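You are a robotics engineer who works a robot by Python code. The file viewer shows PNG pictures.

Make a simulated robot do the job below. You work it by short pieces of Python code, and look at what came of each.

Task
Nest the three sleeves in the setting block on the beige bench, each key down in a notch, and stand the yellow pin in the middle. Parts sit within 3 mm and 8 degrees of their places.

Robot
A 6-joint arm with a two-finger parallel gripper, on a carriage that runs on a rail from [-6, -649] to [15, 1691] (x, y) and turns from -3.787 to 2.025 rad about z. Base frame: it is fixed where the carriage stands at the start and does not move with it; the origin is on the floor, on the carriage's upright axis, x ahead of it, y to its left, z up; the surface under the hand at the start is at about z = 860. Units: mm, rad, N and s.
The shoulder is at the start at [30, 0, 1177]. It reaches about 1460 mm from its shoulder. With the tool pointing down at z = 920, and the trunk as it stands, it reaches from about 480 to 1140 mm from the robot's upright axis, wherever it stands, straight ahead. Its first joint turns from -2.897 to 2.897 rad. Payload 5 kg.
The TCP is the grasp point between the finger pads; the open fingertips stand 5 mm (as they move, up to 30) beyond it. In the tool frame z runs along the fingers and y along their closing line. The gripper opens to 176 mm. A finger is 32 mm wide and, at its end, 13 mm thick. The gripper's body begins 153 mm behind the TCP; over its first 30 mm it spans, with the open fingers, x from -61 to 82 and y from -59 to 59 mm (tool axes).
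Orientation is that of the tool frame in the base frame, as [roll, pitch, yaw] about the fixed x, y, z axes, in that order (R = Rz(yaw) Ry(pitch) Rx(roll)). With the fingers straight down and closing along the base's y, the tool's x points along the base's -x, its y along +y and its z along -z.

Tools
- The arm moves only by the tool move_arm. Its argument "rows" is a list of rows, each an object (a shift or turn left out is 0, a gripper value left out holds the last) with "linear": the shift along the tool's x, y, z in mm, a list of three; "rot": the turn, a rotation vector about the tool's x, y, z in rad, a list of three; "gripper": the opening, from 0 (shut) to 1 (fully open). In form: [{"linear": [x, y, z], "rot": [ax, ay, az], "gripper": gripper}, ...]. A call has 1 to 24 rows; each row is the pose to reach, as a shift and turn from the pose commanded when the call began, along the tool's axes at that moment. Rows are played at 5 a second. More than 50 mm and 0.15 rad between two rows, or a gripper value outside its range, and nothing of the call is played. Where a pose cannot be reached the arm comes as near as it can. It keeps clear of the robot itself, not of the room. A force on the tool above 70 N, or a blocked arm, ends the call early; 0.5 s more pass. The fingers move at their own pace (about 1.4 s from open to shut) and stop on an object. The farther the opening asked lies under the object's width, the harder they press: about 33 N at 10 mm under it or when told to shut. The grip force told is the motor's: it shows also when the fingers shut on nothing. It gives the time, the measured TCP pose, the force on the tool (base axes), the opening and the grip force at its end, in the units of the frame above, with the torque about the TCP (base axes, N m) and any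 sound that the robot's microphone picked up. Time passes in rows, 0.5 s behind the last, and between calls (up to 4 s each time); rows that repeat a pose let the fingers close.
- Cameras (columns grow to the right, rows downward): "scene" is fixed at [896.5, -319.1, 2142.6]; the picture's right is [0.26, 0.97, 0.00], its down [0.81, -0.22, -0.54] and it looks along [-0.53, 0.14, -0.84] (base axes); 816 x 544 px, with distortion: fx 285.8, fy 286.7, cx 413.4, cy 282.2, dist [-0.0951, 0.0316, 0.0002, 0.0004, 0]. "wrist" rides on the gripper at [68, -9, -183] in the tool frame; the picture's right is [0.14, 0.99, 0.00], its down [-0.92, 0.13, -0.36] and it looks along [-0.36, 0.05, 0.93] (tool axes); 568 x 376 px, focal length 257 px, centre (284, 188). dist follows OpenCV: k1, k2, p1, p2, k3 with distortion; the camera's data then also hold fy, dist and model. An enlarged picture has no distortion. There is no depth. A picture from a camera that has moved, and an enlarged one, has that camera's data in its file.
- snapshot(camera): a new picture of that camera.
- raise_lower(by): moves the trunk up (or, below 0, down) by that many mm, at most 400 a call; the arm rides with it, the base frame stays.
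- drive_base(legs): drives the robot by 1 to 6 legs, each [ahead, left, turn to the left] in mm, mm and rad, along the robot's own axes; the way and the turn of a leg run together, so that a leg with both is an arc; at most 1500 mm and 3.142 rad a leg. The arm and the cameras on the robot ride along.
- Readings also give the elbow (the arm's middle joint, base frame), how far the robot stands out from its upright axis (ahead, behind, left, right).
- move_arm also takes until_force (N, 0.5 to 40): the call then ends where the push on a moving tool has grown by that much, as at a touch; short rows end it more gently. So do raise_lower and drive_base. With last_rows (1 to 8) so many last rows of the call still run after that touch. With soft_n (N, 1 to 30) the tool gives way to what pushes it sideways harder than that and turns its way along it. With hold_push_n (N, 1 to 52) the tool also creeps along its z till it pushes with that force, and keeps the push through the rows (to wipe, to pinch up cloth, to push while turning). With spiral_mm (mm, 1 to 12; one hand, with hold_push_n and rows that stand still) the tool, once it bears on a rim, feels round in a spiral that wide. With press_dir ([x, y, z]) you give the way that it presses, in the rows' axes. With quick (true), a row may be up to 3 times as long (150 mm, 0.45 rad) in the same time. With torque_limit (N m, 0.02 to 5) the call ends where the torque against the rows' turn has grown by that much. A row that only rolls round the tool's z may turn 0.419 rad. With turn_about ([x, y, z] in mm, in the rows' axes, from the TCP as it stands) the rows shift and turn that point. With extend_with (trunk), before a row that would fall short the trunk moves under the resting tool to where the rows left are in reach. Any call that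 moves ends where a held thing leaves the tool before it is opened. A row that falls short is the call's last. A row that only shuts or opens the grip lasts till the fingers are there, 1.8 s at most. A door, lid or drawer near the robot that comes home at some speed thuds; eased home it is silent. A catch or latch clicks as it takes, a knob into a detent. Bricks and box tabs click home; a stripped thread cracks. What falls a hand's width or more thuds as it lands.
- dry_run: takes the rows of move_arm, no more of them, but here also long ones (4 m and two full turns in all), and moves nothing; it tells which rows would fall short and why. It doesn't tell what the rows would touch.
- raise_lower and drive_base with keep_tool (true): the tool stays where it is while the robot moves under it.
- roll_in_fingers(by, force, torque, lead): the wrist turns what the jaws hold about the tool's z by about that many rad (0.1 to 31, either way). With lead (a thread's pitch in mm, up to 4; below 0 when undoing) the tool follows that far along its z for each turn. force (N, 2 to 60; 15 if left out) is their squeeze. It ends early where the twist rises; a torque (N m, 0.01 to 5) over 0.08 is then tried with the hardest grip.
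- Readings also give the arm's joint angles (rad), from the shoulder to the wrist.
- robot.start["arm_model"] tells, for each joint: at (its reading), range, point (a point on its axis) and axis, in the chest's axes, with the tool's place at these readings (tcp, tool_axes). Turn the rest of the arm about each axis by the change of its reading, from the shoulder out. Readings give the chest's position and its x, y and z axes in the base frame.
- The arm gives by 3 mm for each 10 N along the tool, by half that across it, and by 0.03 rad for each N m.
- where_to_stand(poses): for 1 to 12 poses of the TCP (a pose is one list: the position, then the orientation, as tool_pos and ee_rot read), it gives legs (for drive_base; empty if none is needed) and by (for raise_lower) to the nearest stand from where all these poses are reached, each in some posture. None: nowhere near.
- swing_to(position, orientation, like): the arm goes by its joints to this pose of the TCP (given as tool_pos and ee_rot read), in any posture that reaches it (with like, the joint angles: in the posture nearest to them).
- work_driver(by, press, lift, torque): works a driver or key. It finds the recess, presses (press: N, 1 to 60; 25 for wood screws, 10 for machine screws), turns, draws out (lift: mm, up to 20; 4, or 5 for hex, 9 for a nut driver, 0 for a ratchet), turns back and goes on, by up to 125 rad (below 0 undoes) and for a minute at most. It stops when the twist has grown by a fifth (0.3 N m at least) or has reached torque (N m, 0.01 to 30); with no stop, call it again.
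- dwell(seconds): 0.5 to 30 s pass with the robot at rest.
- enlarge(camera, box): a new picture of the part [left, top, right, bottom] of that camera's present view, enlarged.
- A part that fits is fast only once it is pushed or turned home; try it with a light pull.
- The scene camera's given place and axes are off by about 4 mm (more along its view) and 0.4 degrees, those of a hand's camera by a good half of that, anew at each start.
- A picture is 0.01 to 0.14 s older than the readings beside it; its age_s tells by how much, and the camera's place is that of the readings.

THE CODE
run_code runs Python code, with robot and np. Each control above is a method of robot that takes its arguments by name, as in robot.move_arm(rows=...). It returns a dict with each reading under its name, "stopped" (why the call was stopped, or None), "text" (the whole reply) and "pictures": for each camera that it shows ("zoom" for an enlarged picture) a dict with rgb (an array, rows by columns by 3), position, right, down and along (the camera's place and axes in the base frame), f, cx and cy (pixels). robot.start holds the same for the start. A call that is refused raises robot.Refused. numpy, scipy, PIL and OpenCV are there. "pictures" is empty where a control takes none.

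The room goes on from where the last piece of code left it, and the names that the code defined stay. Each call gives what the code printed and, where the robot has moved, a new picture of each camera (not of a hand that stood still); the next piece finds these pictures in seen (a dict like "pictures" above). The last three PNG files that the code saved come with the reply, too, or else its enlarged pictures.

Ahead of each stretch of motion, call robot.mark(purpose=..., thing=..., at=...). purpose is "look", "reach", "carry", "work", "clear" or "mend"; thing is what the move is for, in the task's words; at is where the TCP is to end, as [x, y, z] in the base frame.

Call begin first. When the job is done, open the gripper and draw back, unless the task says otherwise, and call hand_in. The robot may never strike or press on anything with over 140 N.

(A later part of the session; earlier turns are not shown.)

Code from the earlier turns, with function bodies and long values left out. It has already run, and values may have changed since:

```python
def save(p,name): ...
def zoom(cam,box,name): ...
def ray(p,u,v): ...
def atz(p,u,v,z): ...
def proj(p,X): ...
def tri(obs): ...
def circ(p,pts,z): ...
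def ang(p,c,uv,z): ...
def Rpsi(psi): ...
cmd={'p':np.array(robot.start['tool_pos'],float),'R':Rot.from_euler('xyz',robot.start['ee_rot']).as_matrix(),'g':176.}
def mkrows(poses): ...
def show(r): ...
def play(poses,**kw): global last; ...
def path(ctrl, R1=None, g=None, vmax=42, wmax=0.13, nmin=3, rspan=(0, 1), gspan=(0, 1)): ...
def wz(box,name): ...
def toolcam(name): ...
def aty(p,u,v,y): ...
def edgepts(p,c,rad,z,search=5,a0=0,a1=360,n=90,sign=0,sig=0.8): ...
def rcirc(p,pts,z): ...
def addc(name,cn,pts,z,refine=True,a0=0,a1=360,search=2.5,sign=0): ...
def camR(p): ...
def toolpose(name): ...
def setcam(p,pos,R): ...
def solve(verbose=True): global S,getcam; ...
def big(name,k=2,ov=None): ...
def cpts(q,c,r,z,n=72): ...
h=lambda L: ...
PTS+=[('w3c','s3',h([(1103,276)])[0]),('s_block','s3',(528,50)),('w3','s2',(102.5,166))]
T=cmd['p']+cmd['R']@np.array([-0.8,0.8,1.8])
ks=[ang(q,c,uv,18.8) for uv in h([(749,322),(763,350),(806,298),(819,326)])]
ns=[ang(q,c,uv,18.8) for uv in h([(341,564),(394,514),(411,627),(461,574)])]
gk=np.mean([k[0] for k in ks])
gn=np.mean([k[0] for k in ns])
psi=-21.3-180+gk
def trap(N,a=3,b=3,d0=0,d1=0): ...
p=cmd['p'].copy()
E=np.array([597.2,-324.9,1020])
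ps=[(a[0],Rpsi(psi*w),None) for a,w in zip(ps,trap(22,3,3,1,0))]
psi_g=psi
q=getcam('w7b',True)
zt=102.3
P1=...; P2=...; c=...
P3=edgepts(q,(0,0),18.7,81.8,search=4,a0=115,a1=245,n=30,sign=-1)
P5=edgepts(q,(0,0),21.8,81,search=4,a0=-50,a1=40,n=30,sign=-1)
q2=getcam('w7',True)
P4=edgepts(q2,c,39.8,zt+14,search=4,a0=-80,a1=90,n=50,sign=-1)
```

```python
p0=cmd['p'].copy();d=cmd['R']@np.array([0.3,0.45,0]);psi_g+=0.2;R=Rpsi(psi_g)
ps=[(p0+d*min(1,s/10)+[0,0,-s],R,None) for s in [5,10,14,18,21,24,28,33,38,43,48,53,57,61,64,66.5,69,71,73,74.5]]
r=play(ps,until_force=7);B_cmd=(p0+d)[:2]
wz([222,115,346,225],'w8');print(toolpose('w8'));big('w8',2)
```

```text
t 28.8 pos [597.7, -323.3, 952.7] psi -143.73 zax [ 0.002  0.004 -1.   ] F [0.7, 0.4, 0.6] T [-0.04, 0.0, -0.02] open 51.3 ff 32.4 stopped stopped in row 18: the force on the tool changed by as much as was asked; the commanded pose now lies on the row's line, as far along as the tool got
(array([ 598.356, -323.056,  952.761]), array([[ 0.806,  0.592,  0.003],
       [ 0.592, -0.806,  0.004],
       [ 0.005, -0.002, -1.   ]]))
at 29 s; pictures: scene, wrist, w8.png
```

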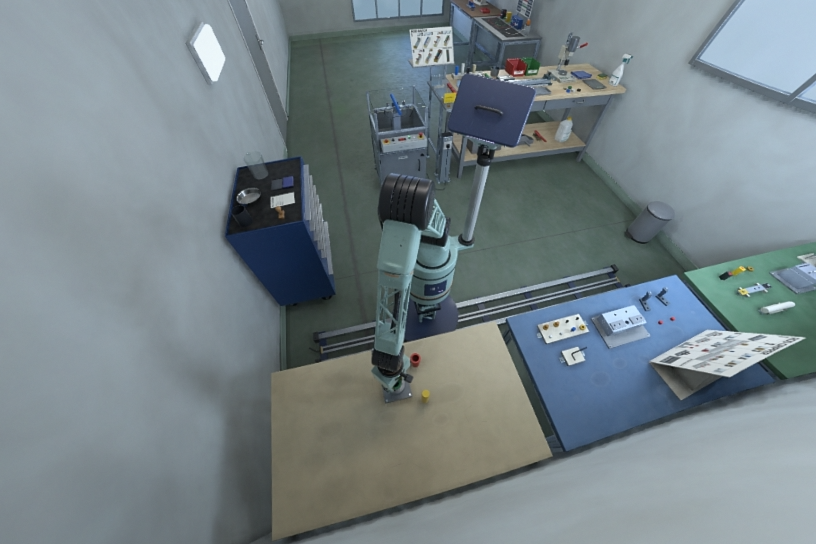

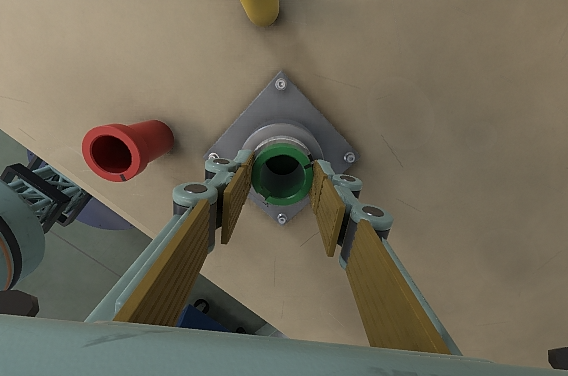

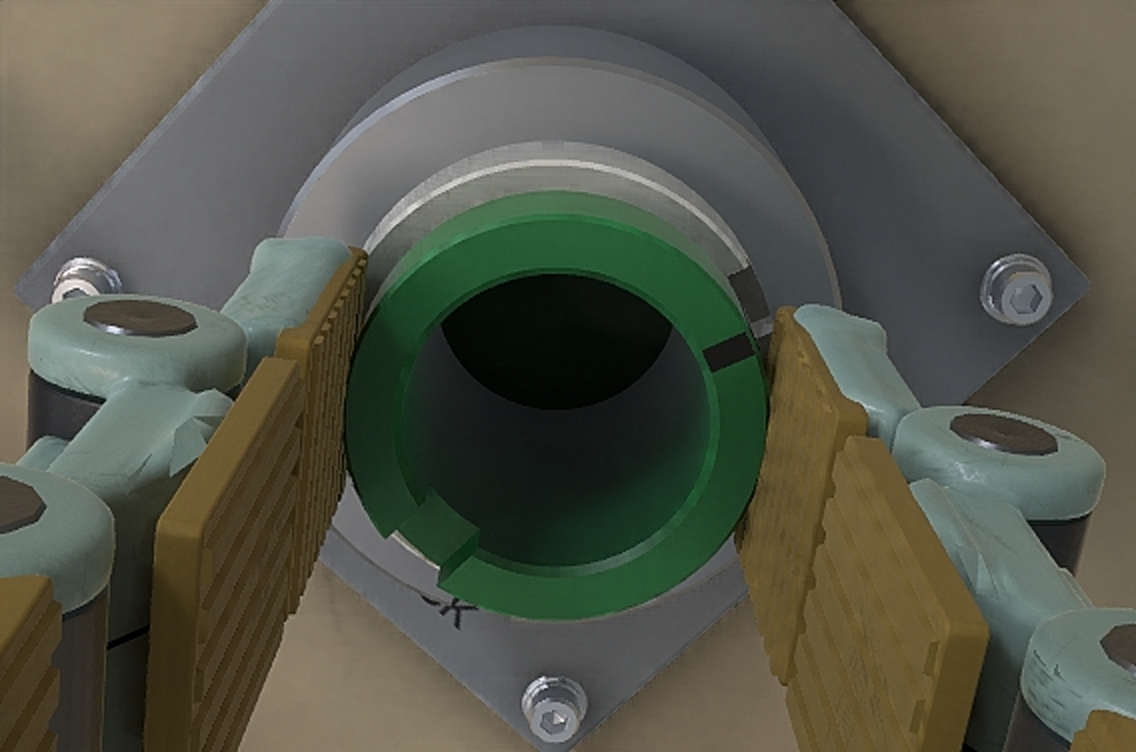

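```python
cmd['p']=np.array([*B_cmd,952.5]);cmd['R']=R
q=getcam('w8',True)
P=edgepts(q,(0,0),39.9,48,search=5,a0=-50,a1=50,n=40,sign=-1)
for z in (46,48,50):print('block rim',z,rcirc(q,P,z))
addc('w7_red','ro',[(190,69),(352,225),(245,344),(77,185)],937,False)
addc('w7_red','ri',[(197,117),(310,220),(233,302),(123,197)],937,False)
addc('w7_red','rbo',[(380,53),(445,82),(477,155),(455,213)],860,False)
addc('w4_red','ri',[(368,153),(440,218),(320,326),(247,258)],937,False)
PTS+=[('w7','s3',h([(149,269)])[0]),('w7','s2',h([(959,265)])[0]),('w8','s2',h([(1026,298)])[0]),('w4','s3',(500,132)),('w4','s1',(305.5,351))]
solve(False)
robot.mark(purpose='clear',thing='green sleeve',at=[598,-324,953])
p=cmd['p'].copy()
r=play([(p,cmd['R'],68)])
G=np.array([S['rx'],S['ry']-.3,956.2])
robot.mark(purpose='reach',thing='red sleeve',at=G.round(1).tolist())
ps=path([[p[0],p[1],1040],[G[0],G[1],1045],G],Rpsi(-105),vmax=22,rspan=(0.1,0.9))
print(len(ps));print(np.array([x[0] for x in ps]).round(0))
r=play(ps)
wz([226,128,340,213],'w9');print(toolpose('w9'));big('w9',2)
zoom('scene',[378,366,414,393],'s9')
```

```text
block rim 46 (array([ 0.22, -1.05, 39.85]), np.float64(0.04))
block rim 48 (array([-0.38, -0.98, 40.2 ]), np.float64(0.04))
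block rim 50 (array([-0.97, -0.92, 40.54]), np.float64(0.04))
cost 86.58498211509036 wx=792.0(0.4) wy=-482.3(0.4) gx=614.9(0.5) gy=-12.3(0.5) px=683.6(0.3) py=-216.4(0.3) rx=518.7(0.3) ry=-214.8(0.4) bx=597.6(0.3) by=-323.8(0.3) zw=908.3(2.0) zt=859.9(2.0) zg=922.4(2.0) zp=988.2(1.9) zr=936.4(2.0) zb=903.4(2.0) zbb=866.7(2.1) zpl=867.9(2.0) rwo=29.3(0.1) rwi=22.2(0.1) rwb=25.6(0.2) rgo=25.9(0.1) rgi=18.5(0.1) rp=15.0(0.1) rro=22.5(0.1) rrb=18.4(0.1) rbo=39.9(0.1) rbi=25.9(0.1) s1x=648.8(0.4) s1y=-273.4(0.4) s2x=647.9(0.3) s2y=-375.3(0.3) zs=873.7(2.0) fw=16.0(0.2) ft84=25.2(2.1) ft176=2.5(2.0) ft59=26.7(2.5) s3x=546.9(0.4) s3y=-272.5(0.4) rri=15.3(0.1) rgb=22.3(0.3)
[ 1.99  -3.405 12.254 -0.69  -2.26   9.396] [ 2.481  0.536  0.973 -0.995  0.02  -1.311] {0.0: array([-0.181,  0.183, -0.13 ,  1.075, -0.541, -0.286]), 3.9: array([-0.089, -0.138, -0.341, -0.615,  0.253, -0.016]), 6.6: array([ 0.198, -0.148,  0.301, -0.097, -0.452, -0.001]), 10.0: array([ 0.446,  0.61 , -0.216, -1.055,  0.519,  0.79 ]), 14.0: array([-0.026,  0.511,  0.245,  0.278,  0.066, -0.717]), 18.8: array([ 0.,  0., -0., -0.,  0.,  0.]), 19.7: array([ 0., -0., -0.,  0., -0., -0.]), 24.6: array([-0.16 , -0.451, -0.06 , -0.273, -0.072, -0.416]), 28.8: array([-0.183, -0.453,  0.155, -0.368,  0.06 , -0.481])}
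t 29.6 pos [597.7, -323.3, 952.7] psi -143.73 zax [ 0.002  0.004 -1.   ] F [0.4, 1.0, -0.5] T [0.0, -0.01, 0.02] open 68.2 ff 0.1 stopped None
14
[[ 598. -325.  960.]
 [ 597. -324.  970.]
 [ 594. -320.  983.]
 [ 589. -313.  996.]
 [ 581. -302. 1008.]
 [ 570. -287. 1017.]
 [ 559. -271. 1020.]
 [ 547. -254. 1019.]
 [ 536. -239. 1011.]
 [ 528. -228. 1000.]
 [ 522. -220.  986.]
 [ 520. -217.  973.]
 [ 519. -215.  963.]
 [ 519. -215.  956.]]
t 32.8 pos [518.8, -215.2, 954.4] psi -104.94 zax [-0.001  0.004 -1.   ] F [0.3, 0.6, 0.2] T [-0.04, -0.03, 0.0] open 68.2 ff 0.1 stopped None
(array([ 519.516, -213.387,  954.922]), array([[ 0.259,  0.966, -0.001],
       [ 0.966, -0.259,  0.005],
       [ 0.005, -0.002, -1.   ]]))
at 33 s; pictures: scene, wrist, w9.png, s9.png
```

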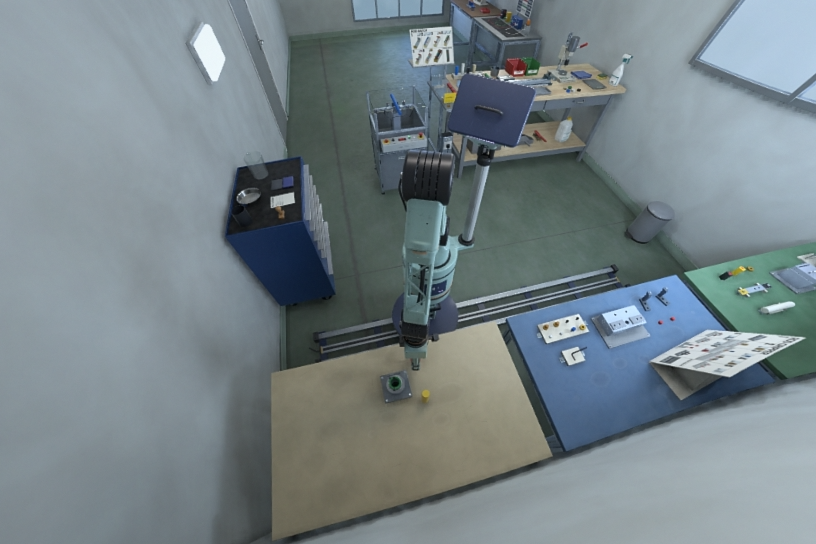

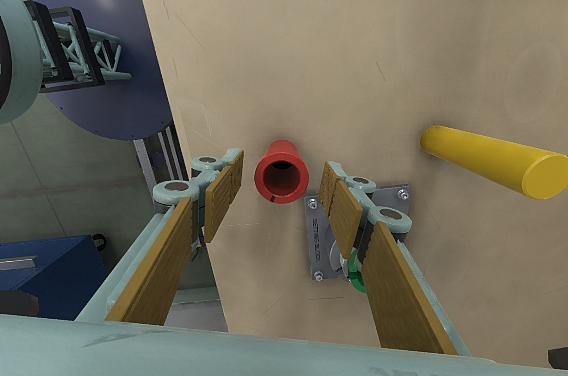

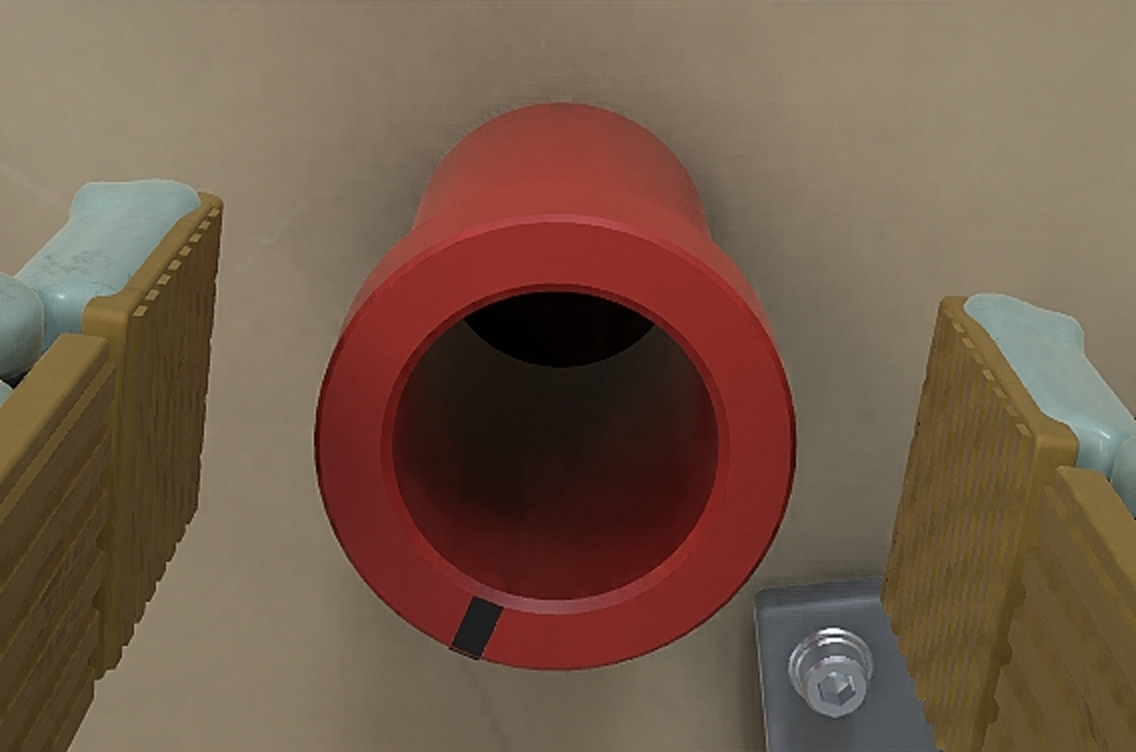

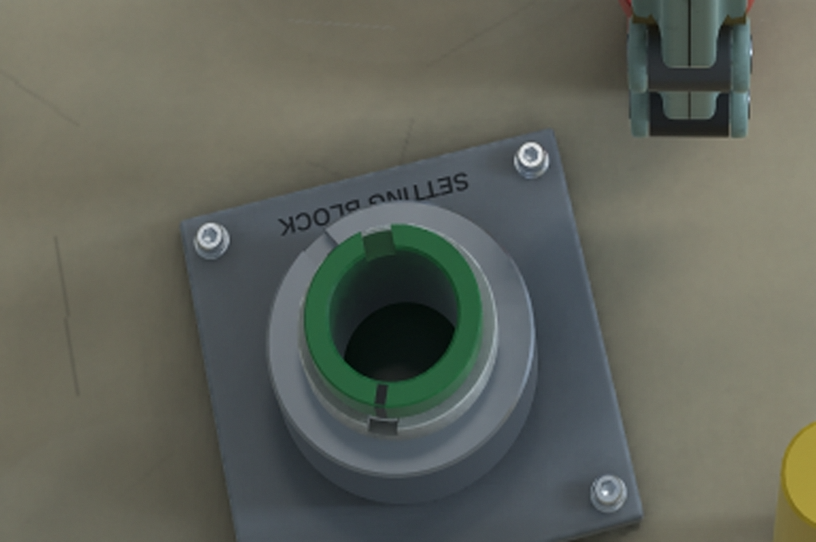

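```python
q=getcam('w9',True)
c=circ(q,h([(556,214),(797,440),(556,671),(314,440)]),18.5)[0];print(c)
wz([410,110,568,215],'w9_pin')
assert np.hypot(*c[:2])<2
T=cmd['p']+cmd['R']@np.array([c[0],c[1],0])
r=play([(T,cmd['R'],58),(T,cmd['R'],32),(T,cmd['R'],32)])
wz([226,128,340,213],'w10');print(toolpose('w10'),cmd['p']);big('w10',2)
q=getcam('s9');zz=931.8;c=circ(q,[(405,224),(481,315),(305,316),(400,407)],zz)[0];print(c,'key',ang(q,c,(381,393),zz),'notch',[ang(q,c,uv,zz) for uv in [(361,231),(366,251),(391,225),(396,246)]])
```

```text
[-2.  -0.2 22.6]
Traceback (most recent call last):
  File "code29", line 5, in <module>
    assert np.hypot(*c[:2])<2
           ^^^^^^^^^^^^^^^^^^
AssertionError
at 33 s; pictures: w9_pin.png
```

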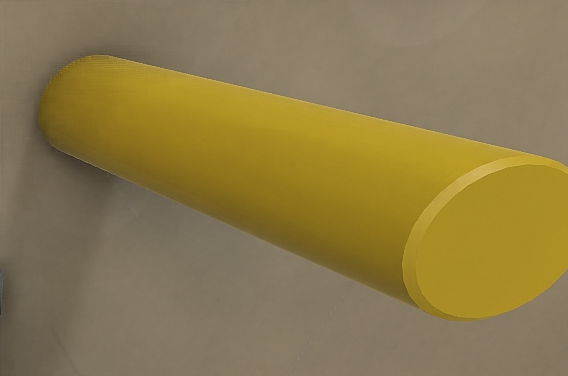

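```python
T=cmd['p']+cmd['R']@np.array([-1.6,-0.2,-0.3])
r=play([(T,cmd['R'],60),(T,cmd['R'],32),(T,cmd['R'],32)])
wz([226,128,340,213],'w10');print(toolpose('w10'),cmd['p']);big('w10',2)
q=getcam('s9');zz=931.8;c=circ(q,[(405,224),(481,315),(305,316),(400,407)],zz)[0];print(c,'key',ang(q,c,(381,393),zz),'notch',[ang(q,c,uv,zz) for uv in [(361,231),(366,251),(391,225),(396,246)]])
```

```text
t 33.8 pos [518.6, -215.1, 956.2] psi -105.06 zax [-0.001  0.004 -1.   ] F [1.2, 0.4, -1.4] T [-0.01, -0.03, 0.01] open 44.3 ff 32.4 stopped None
(array([ 519.377, -214.546,  955.807]), array([[ 0.259,  0.966, -0.001],
       [ 0.966, -0.259,  0.005],
       [ 0.005, -0.002, -1.   ]])) [ 518.132 -216.643  956.5  ]
[ 597.8 -324.5   25.9] key (-21.7, 22.2) notch [(-171.1, 26.1), (-169.0, 20.1), (168.9, 25.7), (165.1, 19.6)]
at 34 s; pictures: scene, wrist, w10.png
```

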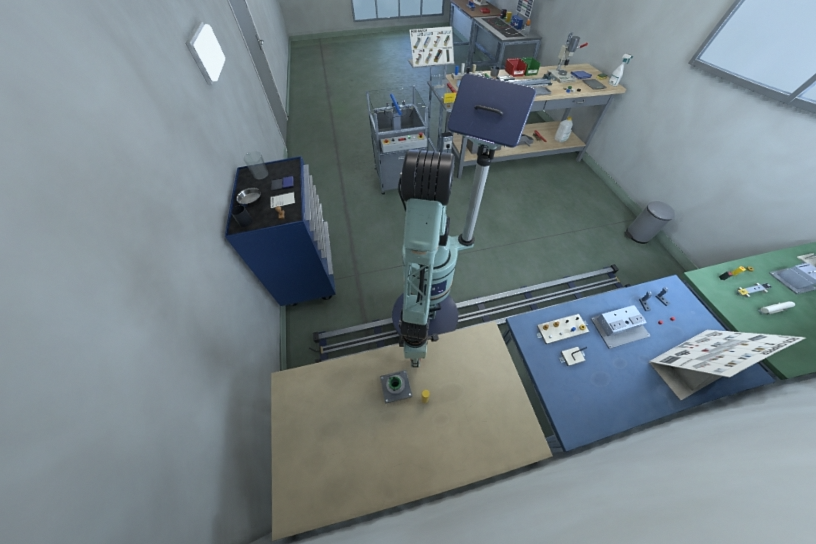

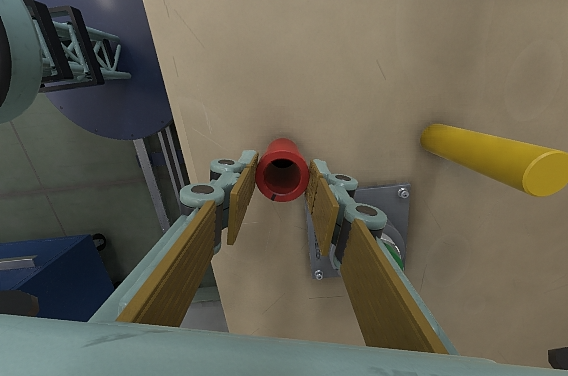

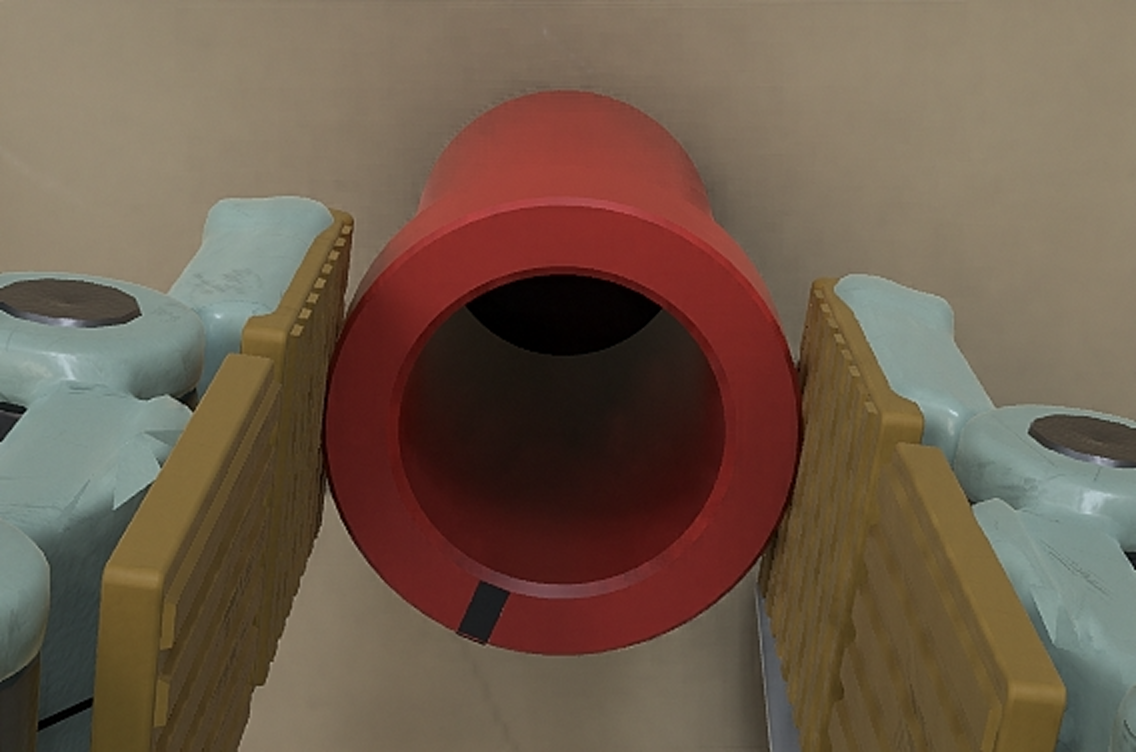

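```python
q=getcam('w10',True)
for z in (18,19,20):print(z,circ(q,h([(562,197),(802,425),(562,656),(323,425)]),z),circ(q,h([(562,274),(724,425),(562,584),(399,425)]),z))
c=circ(q,h([(562,274),(724,425),(562,584),(399,425)]),19.3)[0]
ks=[ang(q,c,uv,18.3) for uv in h([(480,581),(509,590),(457,632),(486,642)])];rk=np.mean([k[0] for k in ks]);print(ks,rk)
psi_r=178.6-180+rk;print(psi_r);assert abs(psi_r+166)<3
robot.mark(purpose='carry',thing='red sleeve',at=[597.6,-324.3,965])
p=cmd['p'].copy();E=np.array([597.2,-324.9,1045])
ps=path([[p[0],p[1],1040],[p[0]+10,p[1]-14,1085],[E[0],E[1],1090],E],Rpsi(psi_r),vmax=26,rspan=(0.1,1))
print(np.array([x[0] for x in ps]).round(0));print(robot.dry_run(rows=mkrows(ps))['text'])
r=play(ps)
wz([232,108,338,212],'w11');print(toolpose('w11'),cmd['p']);big('w11',2)
wz([242,116,326,176],'w11b');big('w11b',2)
```

```text
18 (array([-0.2,  0.3, 22.4]), np.float64(0.13)) (array([ 0.1,  0.1, 15.2]), np.float64(0.05))
19 (array([-0.5,  0.3, 22.5]), np.float64(0.13)) (array([-0.3,  0.2, 15.2]), np.float64(0.05))
20 (array([-0.8,  0.3, 22.6]), np.float64(0.13)) (array([-0.6,  0.2, 15.3]), np.float64(0.05))
[(-159.7, 16.5), (-169.8, 16.3), (-161.0, 22.3), (-168.6, 22.2)] -164.775
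-166.175
[[ 518. -217.  965.]
 [ 518. -217.  977.]
 [ 519. -218.  993.]
 [ 522. -221. 1012.]
 [ 526. -228. 1032.]
 [ 535. -239. 1051.]
 [ 546. -255. 1064.]
 [ 559. -273. 1071.]
 [ 572. -291. 1073.]
 [ 583. -306. 1070.]
 [ 592. -318. 1063.]
 [ 596. -324. 1053.]
 [ 597. -325. 1045.]]
every row is in reach
t 36.8 pos [598.0, -324.4, 1044.3] psi -166.19 zax [-0.005  0.004 -1.   ] F [0.8, -0.1, -0.7] T [0.02, 0.0, -0.02] open 44.3 ff 32.7 stopped None
(array([ 599.192, -323.787, 1043.324]), array([[ 0.971,  0.239, -0.004],
       [ 0.239, -0.971,  0.005],
       [-0.003, -0.006, -1.   ]])) [ 597.2 -324.9 1045. ]
at 37 s; pictures: scene, wrist, w11.png, w11b.png
```

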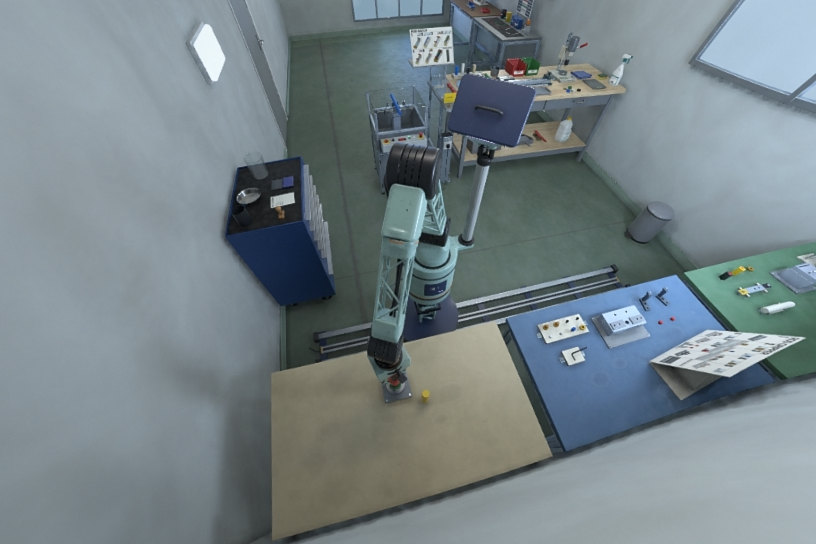

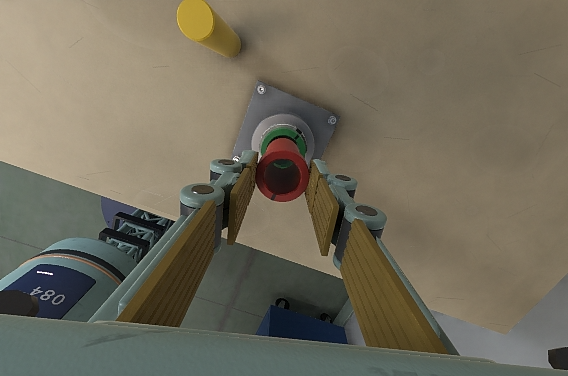

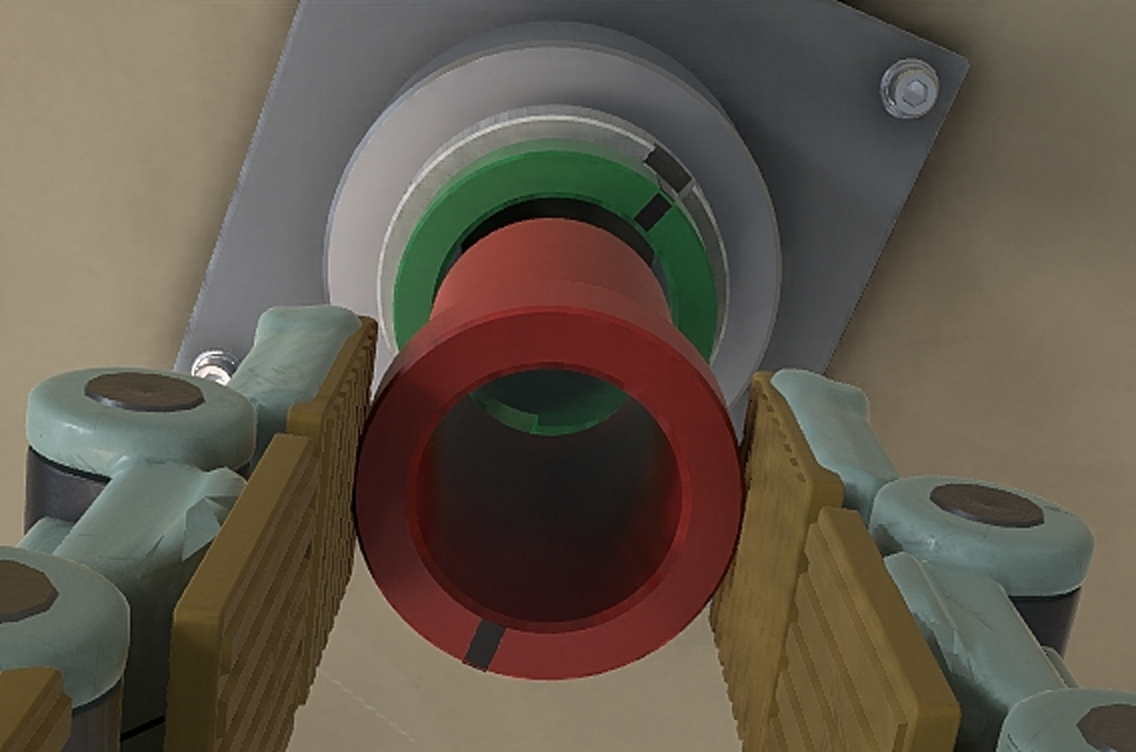

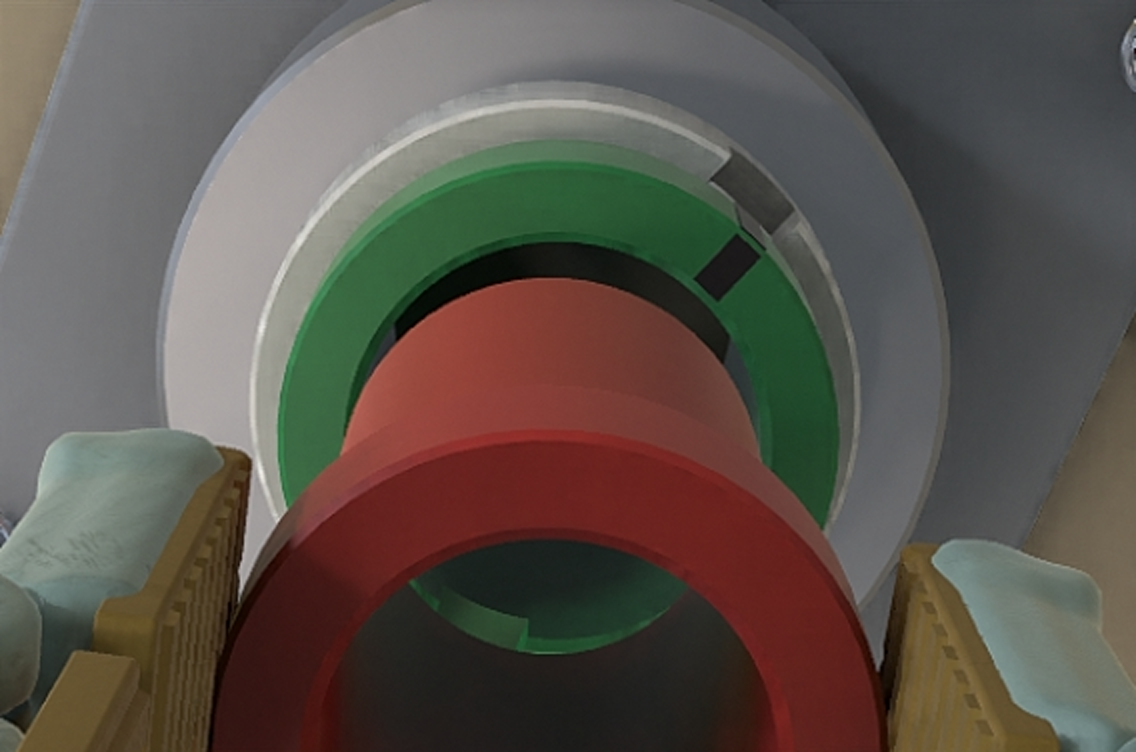

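```python
q=getcam('w11b',True);zt=112
c=(-.5,0.5)
P1=edgepts(q,c,18.7,zt,search=5,a0=-55,a1=40,n=30,sign=1)
P2=edgepts(q,c,18.7,zt,search=3,a0=140,a1=178,n=15,sign=1)
P6=np.vstack([edgepts(q,c,25.9,zt,search=5,a0=a,a1=b,n=15,sign=1) for a,b in [(-110,-75),(70,100)]])
for z in (110,111,112,113):print(z,'green bore',rcirc(q,np.vstack([P1,P2]),z),'outer',rcirc(q,P6,z))
c=rcirc(q,np.vstack([P1,P2]),zt)[0]
P5=edgepts(q,(0,0),18.4,95,search=5,a0=-60,a1=50,n=30);print('red bottom outer',rcirc(q,P5,95))
P3=edgepts(q,(0,0),15.3,95.8,search=3,a0=130,a1=230,n=30,sign=-1);print('red bottom',rcirc(q,P3,95.8))
q2=getcam('w11',True)
P4=edgepts(q2,c,39.8,zt+28,search=4,a0=-90,a1=90,n=50,sign=-1);print('block',rcirc(q2,P4,zt+28))
ks=[ang(q,c,uv,zt-.7) for uv in h([(693,279),(718,301),(737,234),(762,255)])];print('green key',ks,np.mean([k[0] for k in ks])-199.9)
print('notch side',ang(q,c,h([(527,640)])[0],zt))
big('w11b',2,[P1,P2,P3,P5,P6])
wz([165,0,255,62],'w11_pin')
```

```text
110 green bore (array([-0.07,  0.83, 18.68]), np.float64(0.02)) outer (array([-0.14,  0.87, 25.92]), np.float64(0.02))
111 green bore (array([-0.31,  0.86, 18.74]), np.float64(0.02)) outer (array([-0.37,  0.9 , 26.01]), np.float64(0.02))
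112 green bore (array([-0.54,  0.9 , 18.8 ]), np.float64(0.02)) outer (array([-0.6 ,  0.93, 26.1 ]), np.float64(0.02))
113 green bore (array([-0.77,  0.93, 18.87]), np.float64(0.02)) outer (array([-0.83,  0.97, 26.19]), np.float64(0.02))
red bottom outer (array([-0.57,  0.23, 18.55]), np.float64(0.02))
red bottom (array([-0.43, -0.28, 15.18]), np.float64(0.07))
block (array([-0.55,  0.27, 40.17]), np.float64(0.07))
green key [(30.5, 19.8), (39.4, 19.9), (31.8, 25.4), (38.5, 25.6)] -164.85000000000002
notch side (-179.1, 19.1)
at 37 s; pictures: w11b.png, w11_pin.png
```

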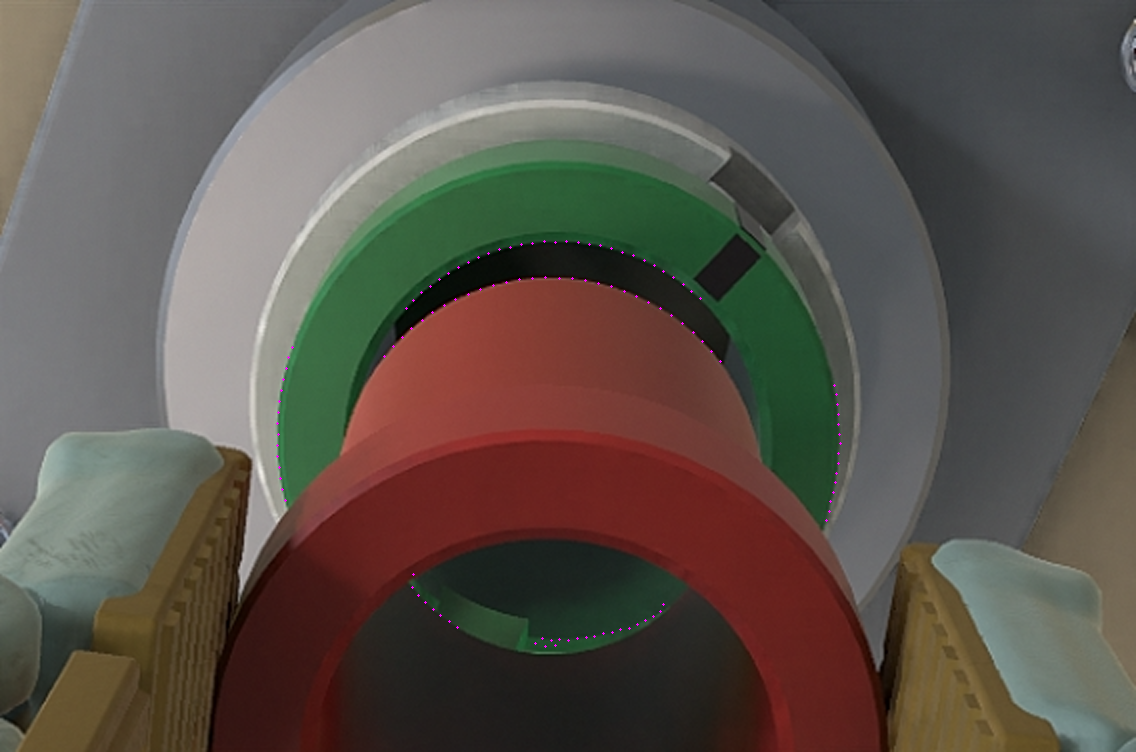

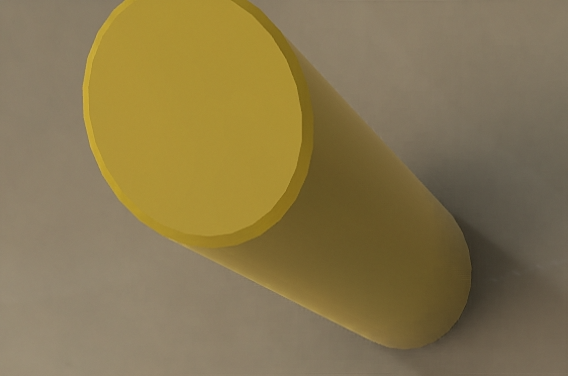

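```python
p0=cmd['p'].copy();d=cmd['R']@np.array([0.1,0.5,0]);R=cmd['R']
ps=[(p0+d*min(1,s/9)+[0,0,-s],R,None) for s in [4.5,9,12.5,15.5,19,23,28,33,38,43,48,53,58,63,67.5,71,74,76.5,79,81,83,84.5]]
r=play(ps,until_force=7);B_cmd=(p0+d)[:2]
wz([222,115,346,225],'w12');print(toolpose('w12'));big('w12',2)
```

```text
t 41.5 pos [597.2, -325.9, 966.1] psi -166.08 zax [-0.003  0.002 -1.   ] F [0.4, -0.2, -0.1] T [-0.04, -0.02, -0.01] open 44.3 ff 32.5 stopped stopped in row 21: the force on the tool changed by as much as was asked; the commanded pose now lies on the row's line, as far along as the tool got
(array([ 598.975, -325.347,  965.329]), array([[ 0.971,  0.241, -0.002],
       [ 0.241, -0.971,  0.003],
       [-0.001, -0.004, -1.   ]]))
at 42 s; pictures: scene, wrist, w12.png
```

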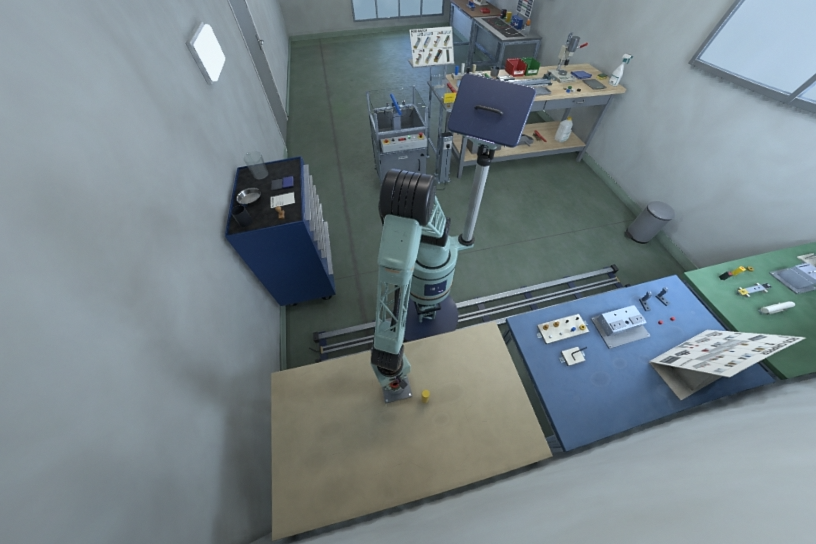

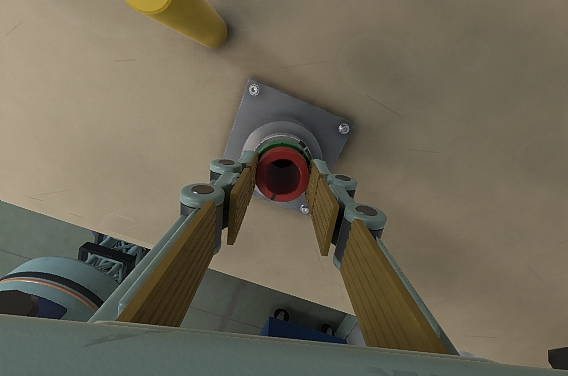

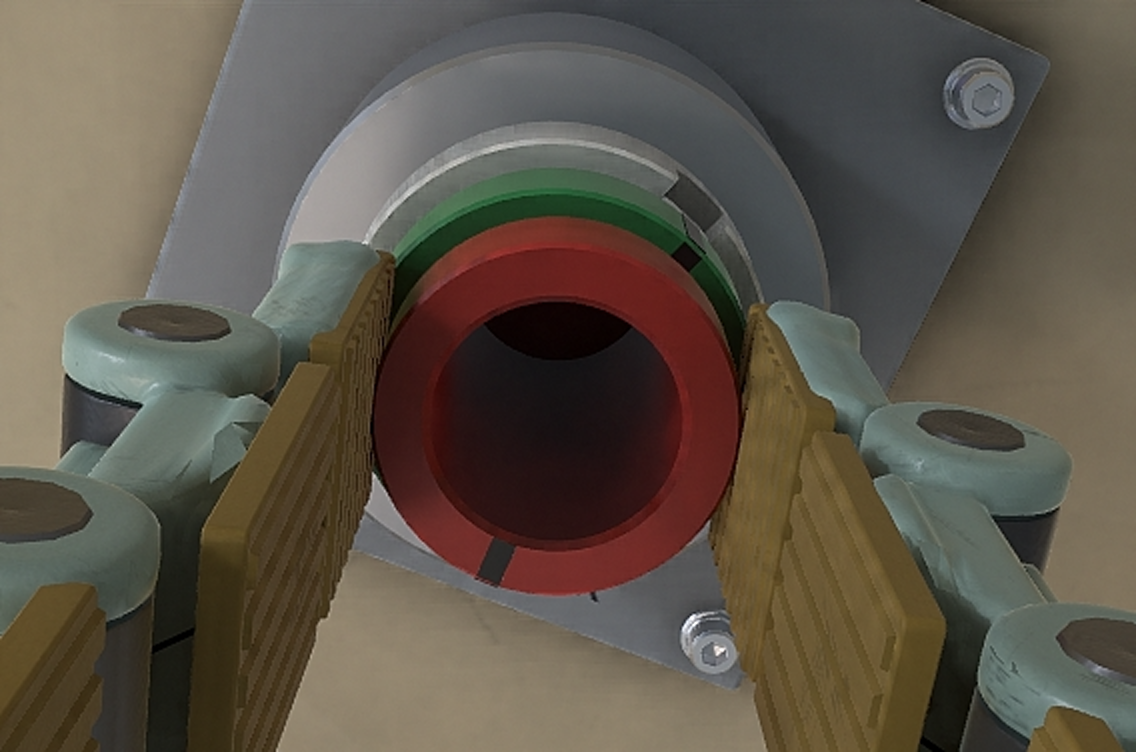

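```python
cmd['p']=np.array([*B_cmd,966.2]);cmd['R']=R
addc('w11_pin','po',[(83,95),(313,125),(210,248),(283,35)],988,False)
addc('w11_pin','pb',[(471,270),(405,349),(452,327)],860,False)
addc('w9_pin','po',[(525,154),(402,265),(460,320),(445,190)],988,False)
addc('w9_pin','pb',[(100,55),(39,115),(58,76)],860,False)
solve(False)
robot.mark(purpose='clear',thing='red sleeve',at=[598,-325,966])
p=cmd['p'].copy()
r=play([(p,cmd['R'],60)])
G=np.array([S['px']-.6,S['py']-.6,988.5])
robot.mark(purpose='reach',thing='yellow pin',at=G.round(1).tolist())
ps=path([[p[0],p[1],1070],[G[0]-10,G[1]-12,1075],[G[0],G[1],1080],G],vmax=24)
print(np.array([x[0] for x in ps]).round(0))
r=play(ps)
wz([226,128,340,218],'w13');print(toolpose('w13'));big('w13',2)
zoom('scene',[378,364,414,391],'s13')
```

```text
cost 94.09517095984206 wx=792.0(0.4) wy=-482.3(0.4) gx=615.3(0.4) gy=-12.5(0.4) px=683.8(0.2) py=-216.4(0.2) rx=519.0(0.3) ry=-214.9(0.3) bx=597.7(0.2) by=-323.8(0.2) zw=908.4(2.0) zt=860.1(2.0) zg=922.3(2.0) zp=988.0(1.9) zr=936.4(2.0) zb=903.4(2.0) zbb=866.7(2.1) zpl=867.9(2.0) rwo=29.3(0.1) rwi=22.2(0.1) rwb=25.6(0.2) rgo=25.9(0.1) rgi=18.5(0.1) rp=15.0(0.0) rro=22.5(0.1) rrb=18.4(0.1) rbo=39.9(0.1) rbi=25.9(0.1) s1x=649.0(0.3) s1y=-273.5(0.3) s2x=648.0(0.3) s2y=-375.3(0.3) zs=873.7(2.0) fw=16.0(0.2) ft84=25.2(2.1) ft176=2.6(2.0) ft59=26.6(2.5) s3x=547.1(0.3) s3y=-272.5(0.3) rri=15.3(0.1) rgb=22.4(0.3)
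[ 2.354 -3.52  11.559 -0.697 -1.982  8.951] [ 2.425  0.665  1.134 -0.489 -0.081 -0.953] {0.0: array([-0.052,  0.16 , -0.276,  0.994, -0.549, -0.341]), 3.9: array([-0.064, -0.09 , -0.342, -0.512,  0.188, -0.011]), 6.6: array([ 0.221, -0.118,  0.338, -0.053, -0.526, -0.001]), 10.0: array([ 0.518,  0.591, -0.322, -0.333,  0.435,  0.522]), 14.0: array([ 0.076,  0.539,  0.265,  0.299,  0.058, -0.906]), 18.8: array([-0., -0.,  0., -0.,  0., -0.]), 19.7: array([ 0., -0., -0.,  0., -0., -0.]), 24.6: array([ 0.005, -0.462, -0.14 , -0.374, -0.251, -0.635]), 28.8: array([-0.086, -0.466,  0.159, -0.377, -0.01 , -0.409]), 32.8: array([-0.411,  0.144,  0.271,  1.151,  0.883,  0.356]), 33.8: array([0., 0., 0., 0., 0., 0.]), 36.8: array([-0.217, -0.187, -0.008, -0.199,  0.527,  0.115]), 41.5: array([0., 0., 0., 0., 0., 0.])}
t 42.1 pos [597.2, -325.9, 966.1] psi -166.08 zax [-0.003  0.002 -1.   ] F [-0.2, -0.5, 0.4] T [-0.01, 0.01, 0.03] open 59.5 ff 0.1 stopped None
[[ 598. -325.  974.]
 [ 598. -324.  985.]
 [ 601. -321.  999.]
 [ 605. -316. 1014.]
 [ 612. -307. 1030.]
 [ 622. -294. 1044.]
 [ 634. -279. 1055.]
 [ 648. -262. 1062.]
 [ 662. -244. 1063.]
 [ 674. -229. 1055.]
 [ 680. -221. 1038.]
 [ 682. -218. 1021.]
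 [ 683. -217. 1007.]
 [ 683. -217.  996.]
 [ 683. -217.  988.]]
t 45.5 pos [682.0, -216.3, 989.0] psi -166.08 zax [-0.004  0.002 -1.   ] F [-0.1, -0.1, -0.1] T [0.01, 0.03, -0.02] open 59.5 ff 0.2 stopped None
(array([ 684.522, -214.934,  988.638]), array([[ 0.971,  0.24 , -0.005],
       [ 0.24 , -0.971,  0.004],
       [-0.004, -0.005, -1.   ]]))
at 45 s; pictures: scene, wrist, w13.png, s13.png
```

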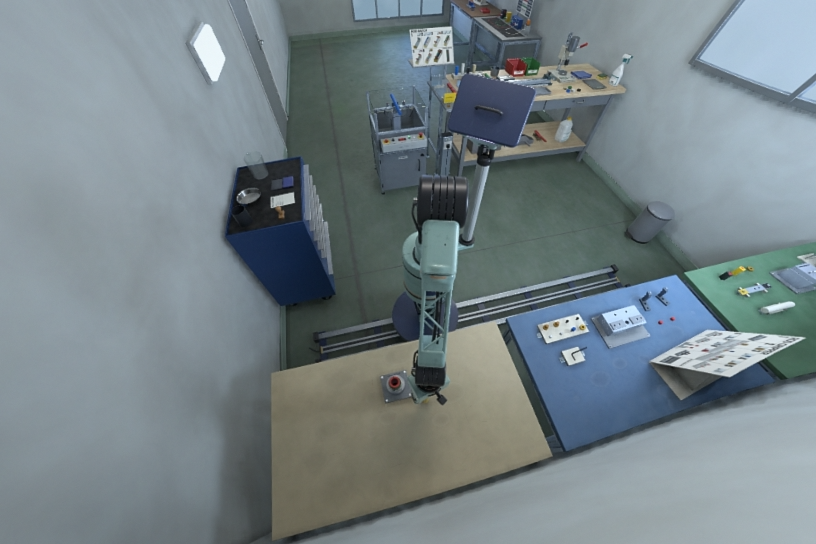

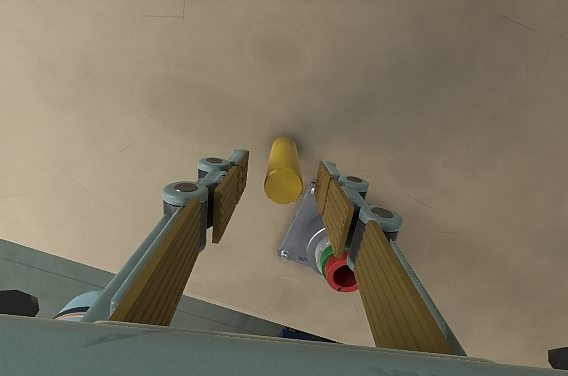

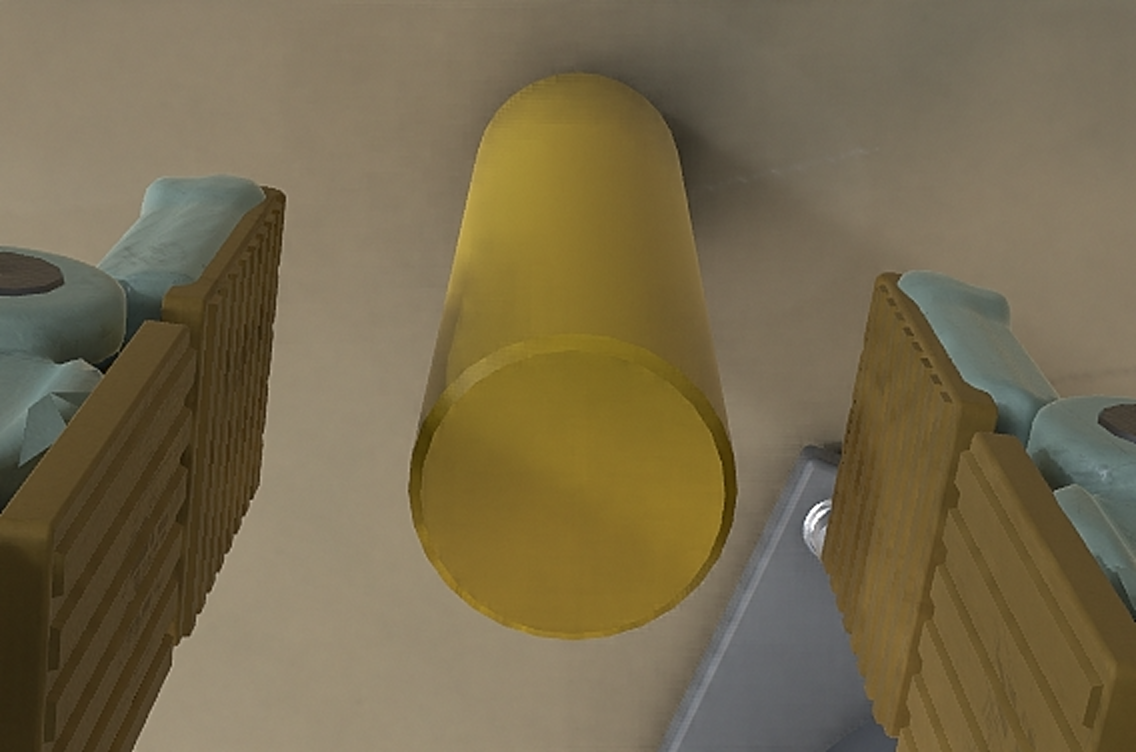

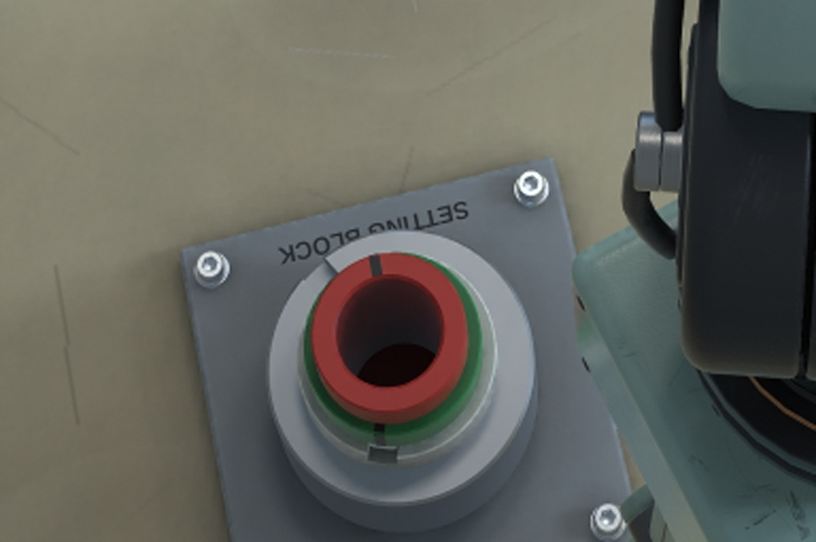

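```python
wz([295,235,385,297],'w13_stack')
q=getcam('w13',True)
for z in (-1,0.5,2):print(z,circ(q,h([(575,334),(738,485),(575,640),(408,485)]),z))
print(circ(q,h([(577,71),(480,140),(676,140)]),127.5))
c=circ(q,h([(575,334),(738,485),(575,640),(408,485)]),0.5)[0]
T=cmd['p']+cmd['R']@np.array([0,np.clip(c[1]-0.15,-1.5,1.5),0])
r=play([(T,cmd['R'],48),(T,cmd['R'],18),(T,cmd['R'],18)])
wz([226,128,340,218],'w14');print(toolpose('w14'),cmd['p']);big('w14',2)
```

```text
-1 (array([-1.2,  1.4, 14.9]), np.float64(0.06))
0.5 (array([-1.7,  1.5, 15. ]), np.float64(0.06))
2 (array([-2.3,  1.5, 15.1]), np.float64(0.06))
(array([-0.9,  2.1, 15.1]), np.float64(0.0))
t 46.5 pos [683.9, -218.2, 988.0] psi -166.19 zax [ 0.001  0.002 -1.   ] F [0.7, 1.2, 0.4] T [-0.02, 0.02, 0.0] open 30.2 ff 32.6 stopped None
(array([ 684.394, -217.489,  987.931]), array([[ 0.971,  0.24 , -0.   ],
       [ 0.24 , -0.971,  0.002],
       [ 0.   , -0.002, -1.   ]])) [ 683.481 -218.358  988.5  ]
at 47 s; pictures: scene, wrist, w13_stack.png, w14.png
```

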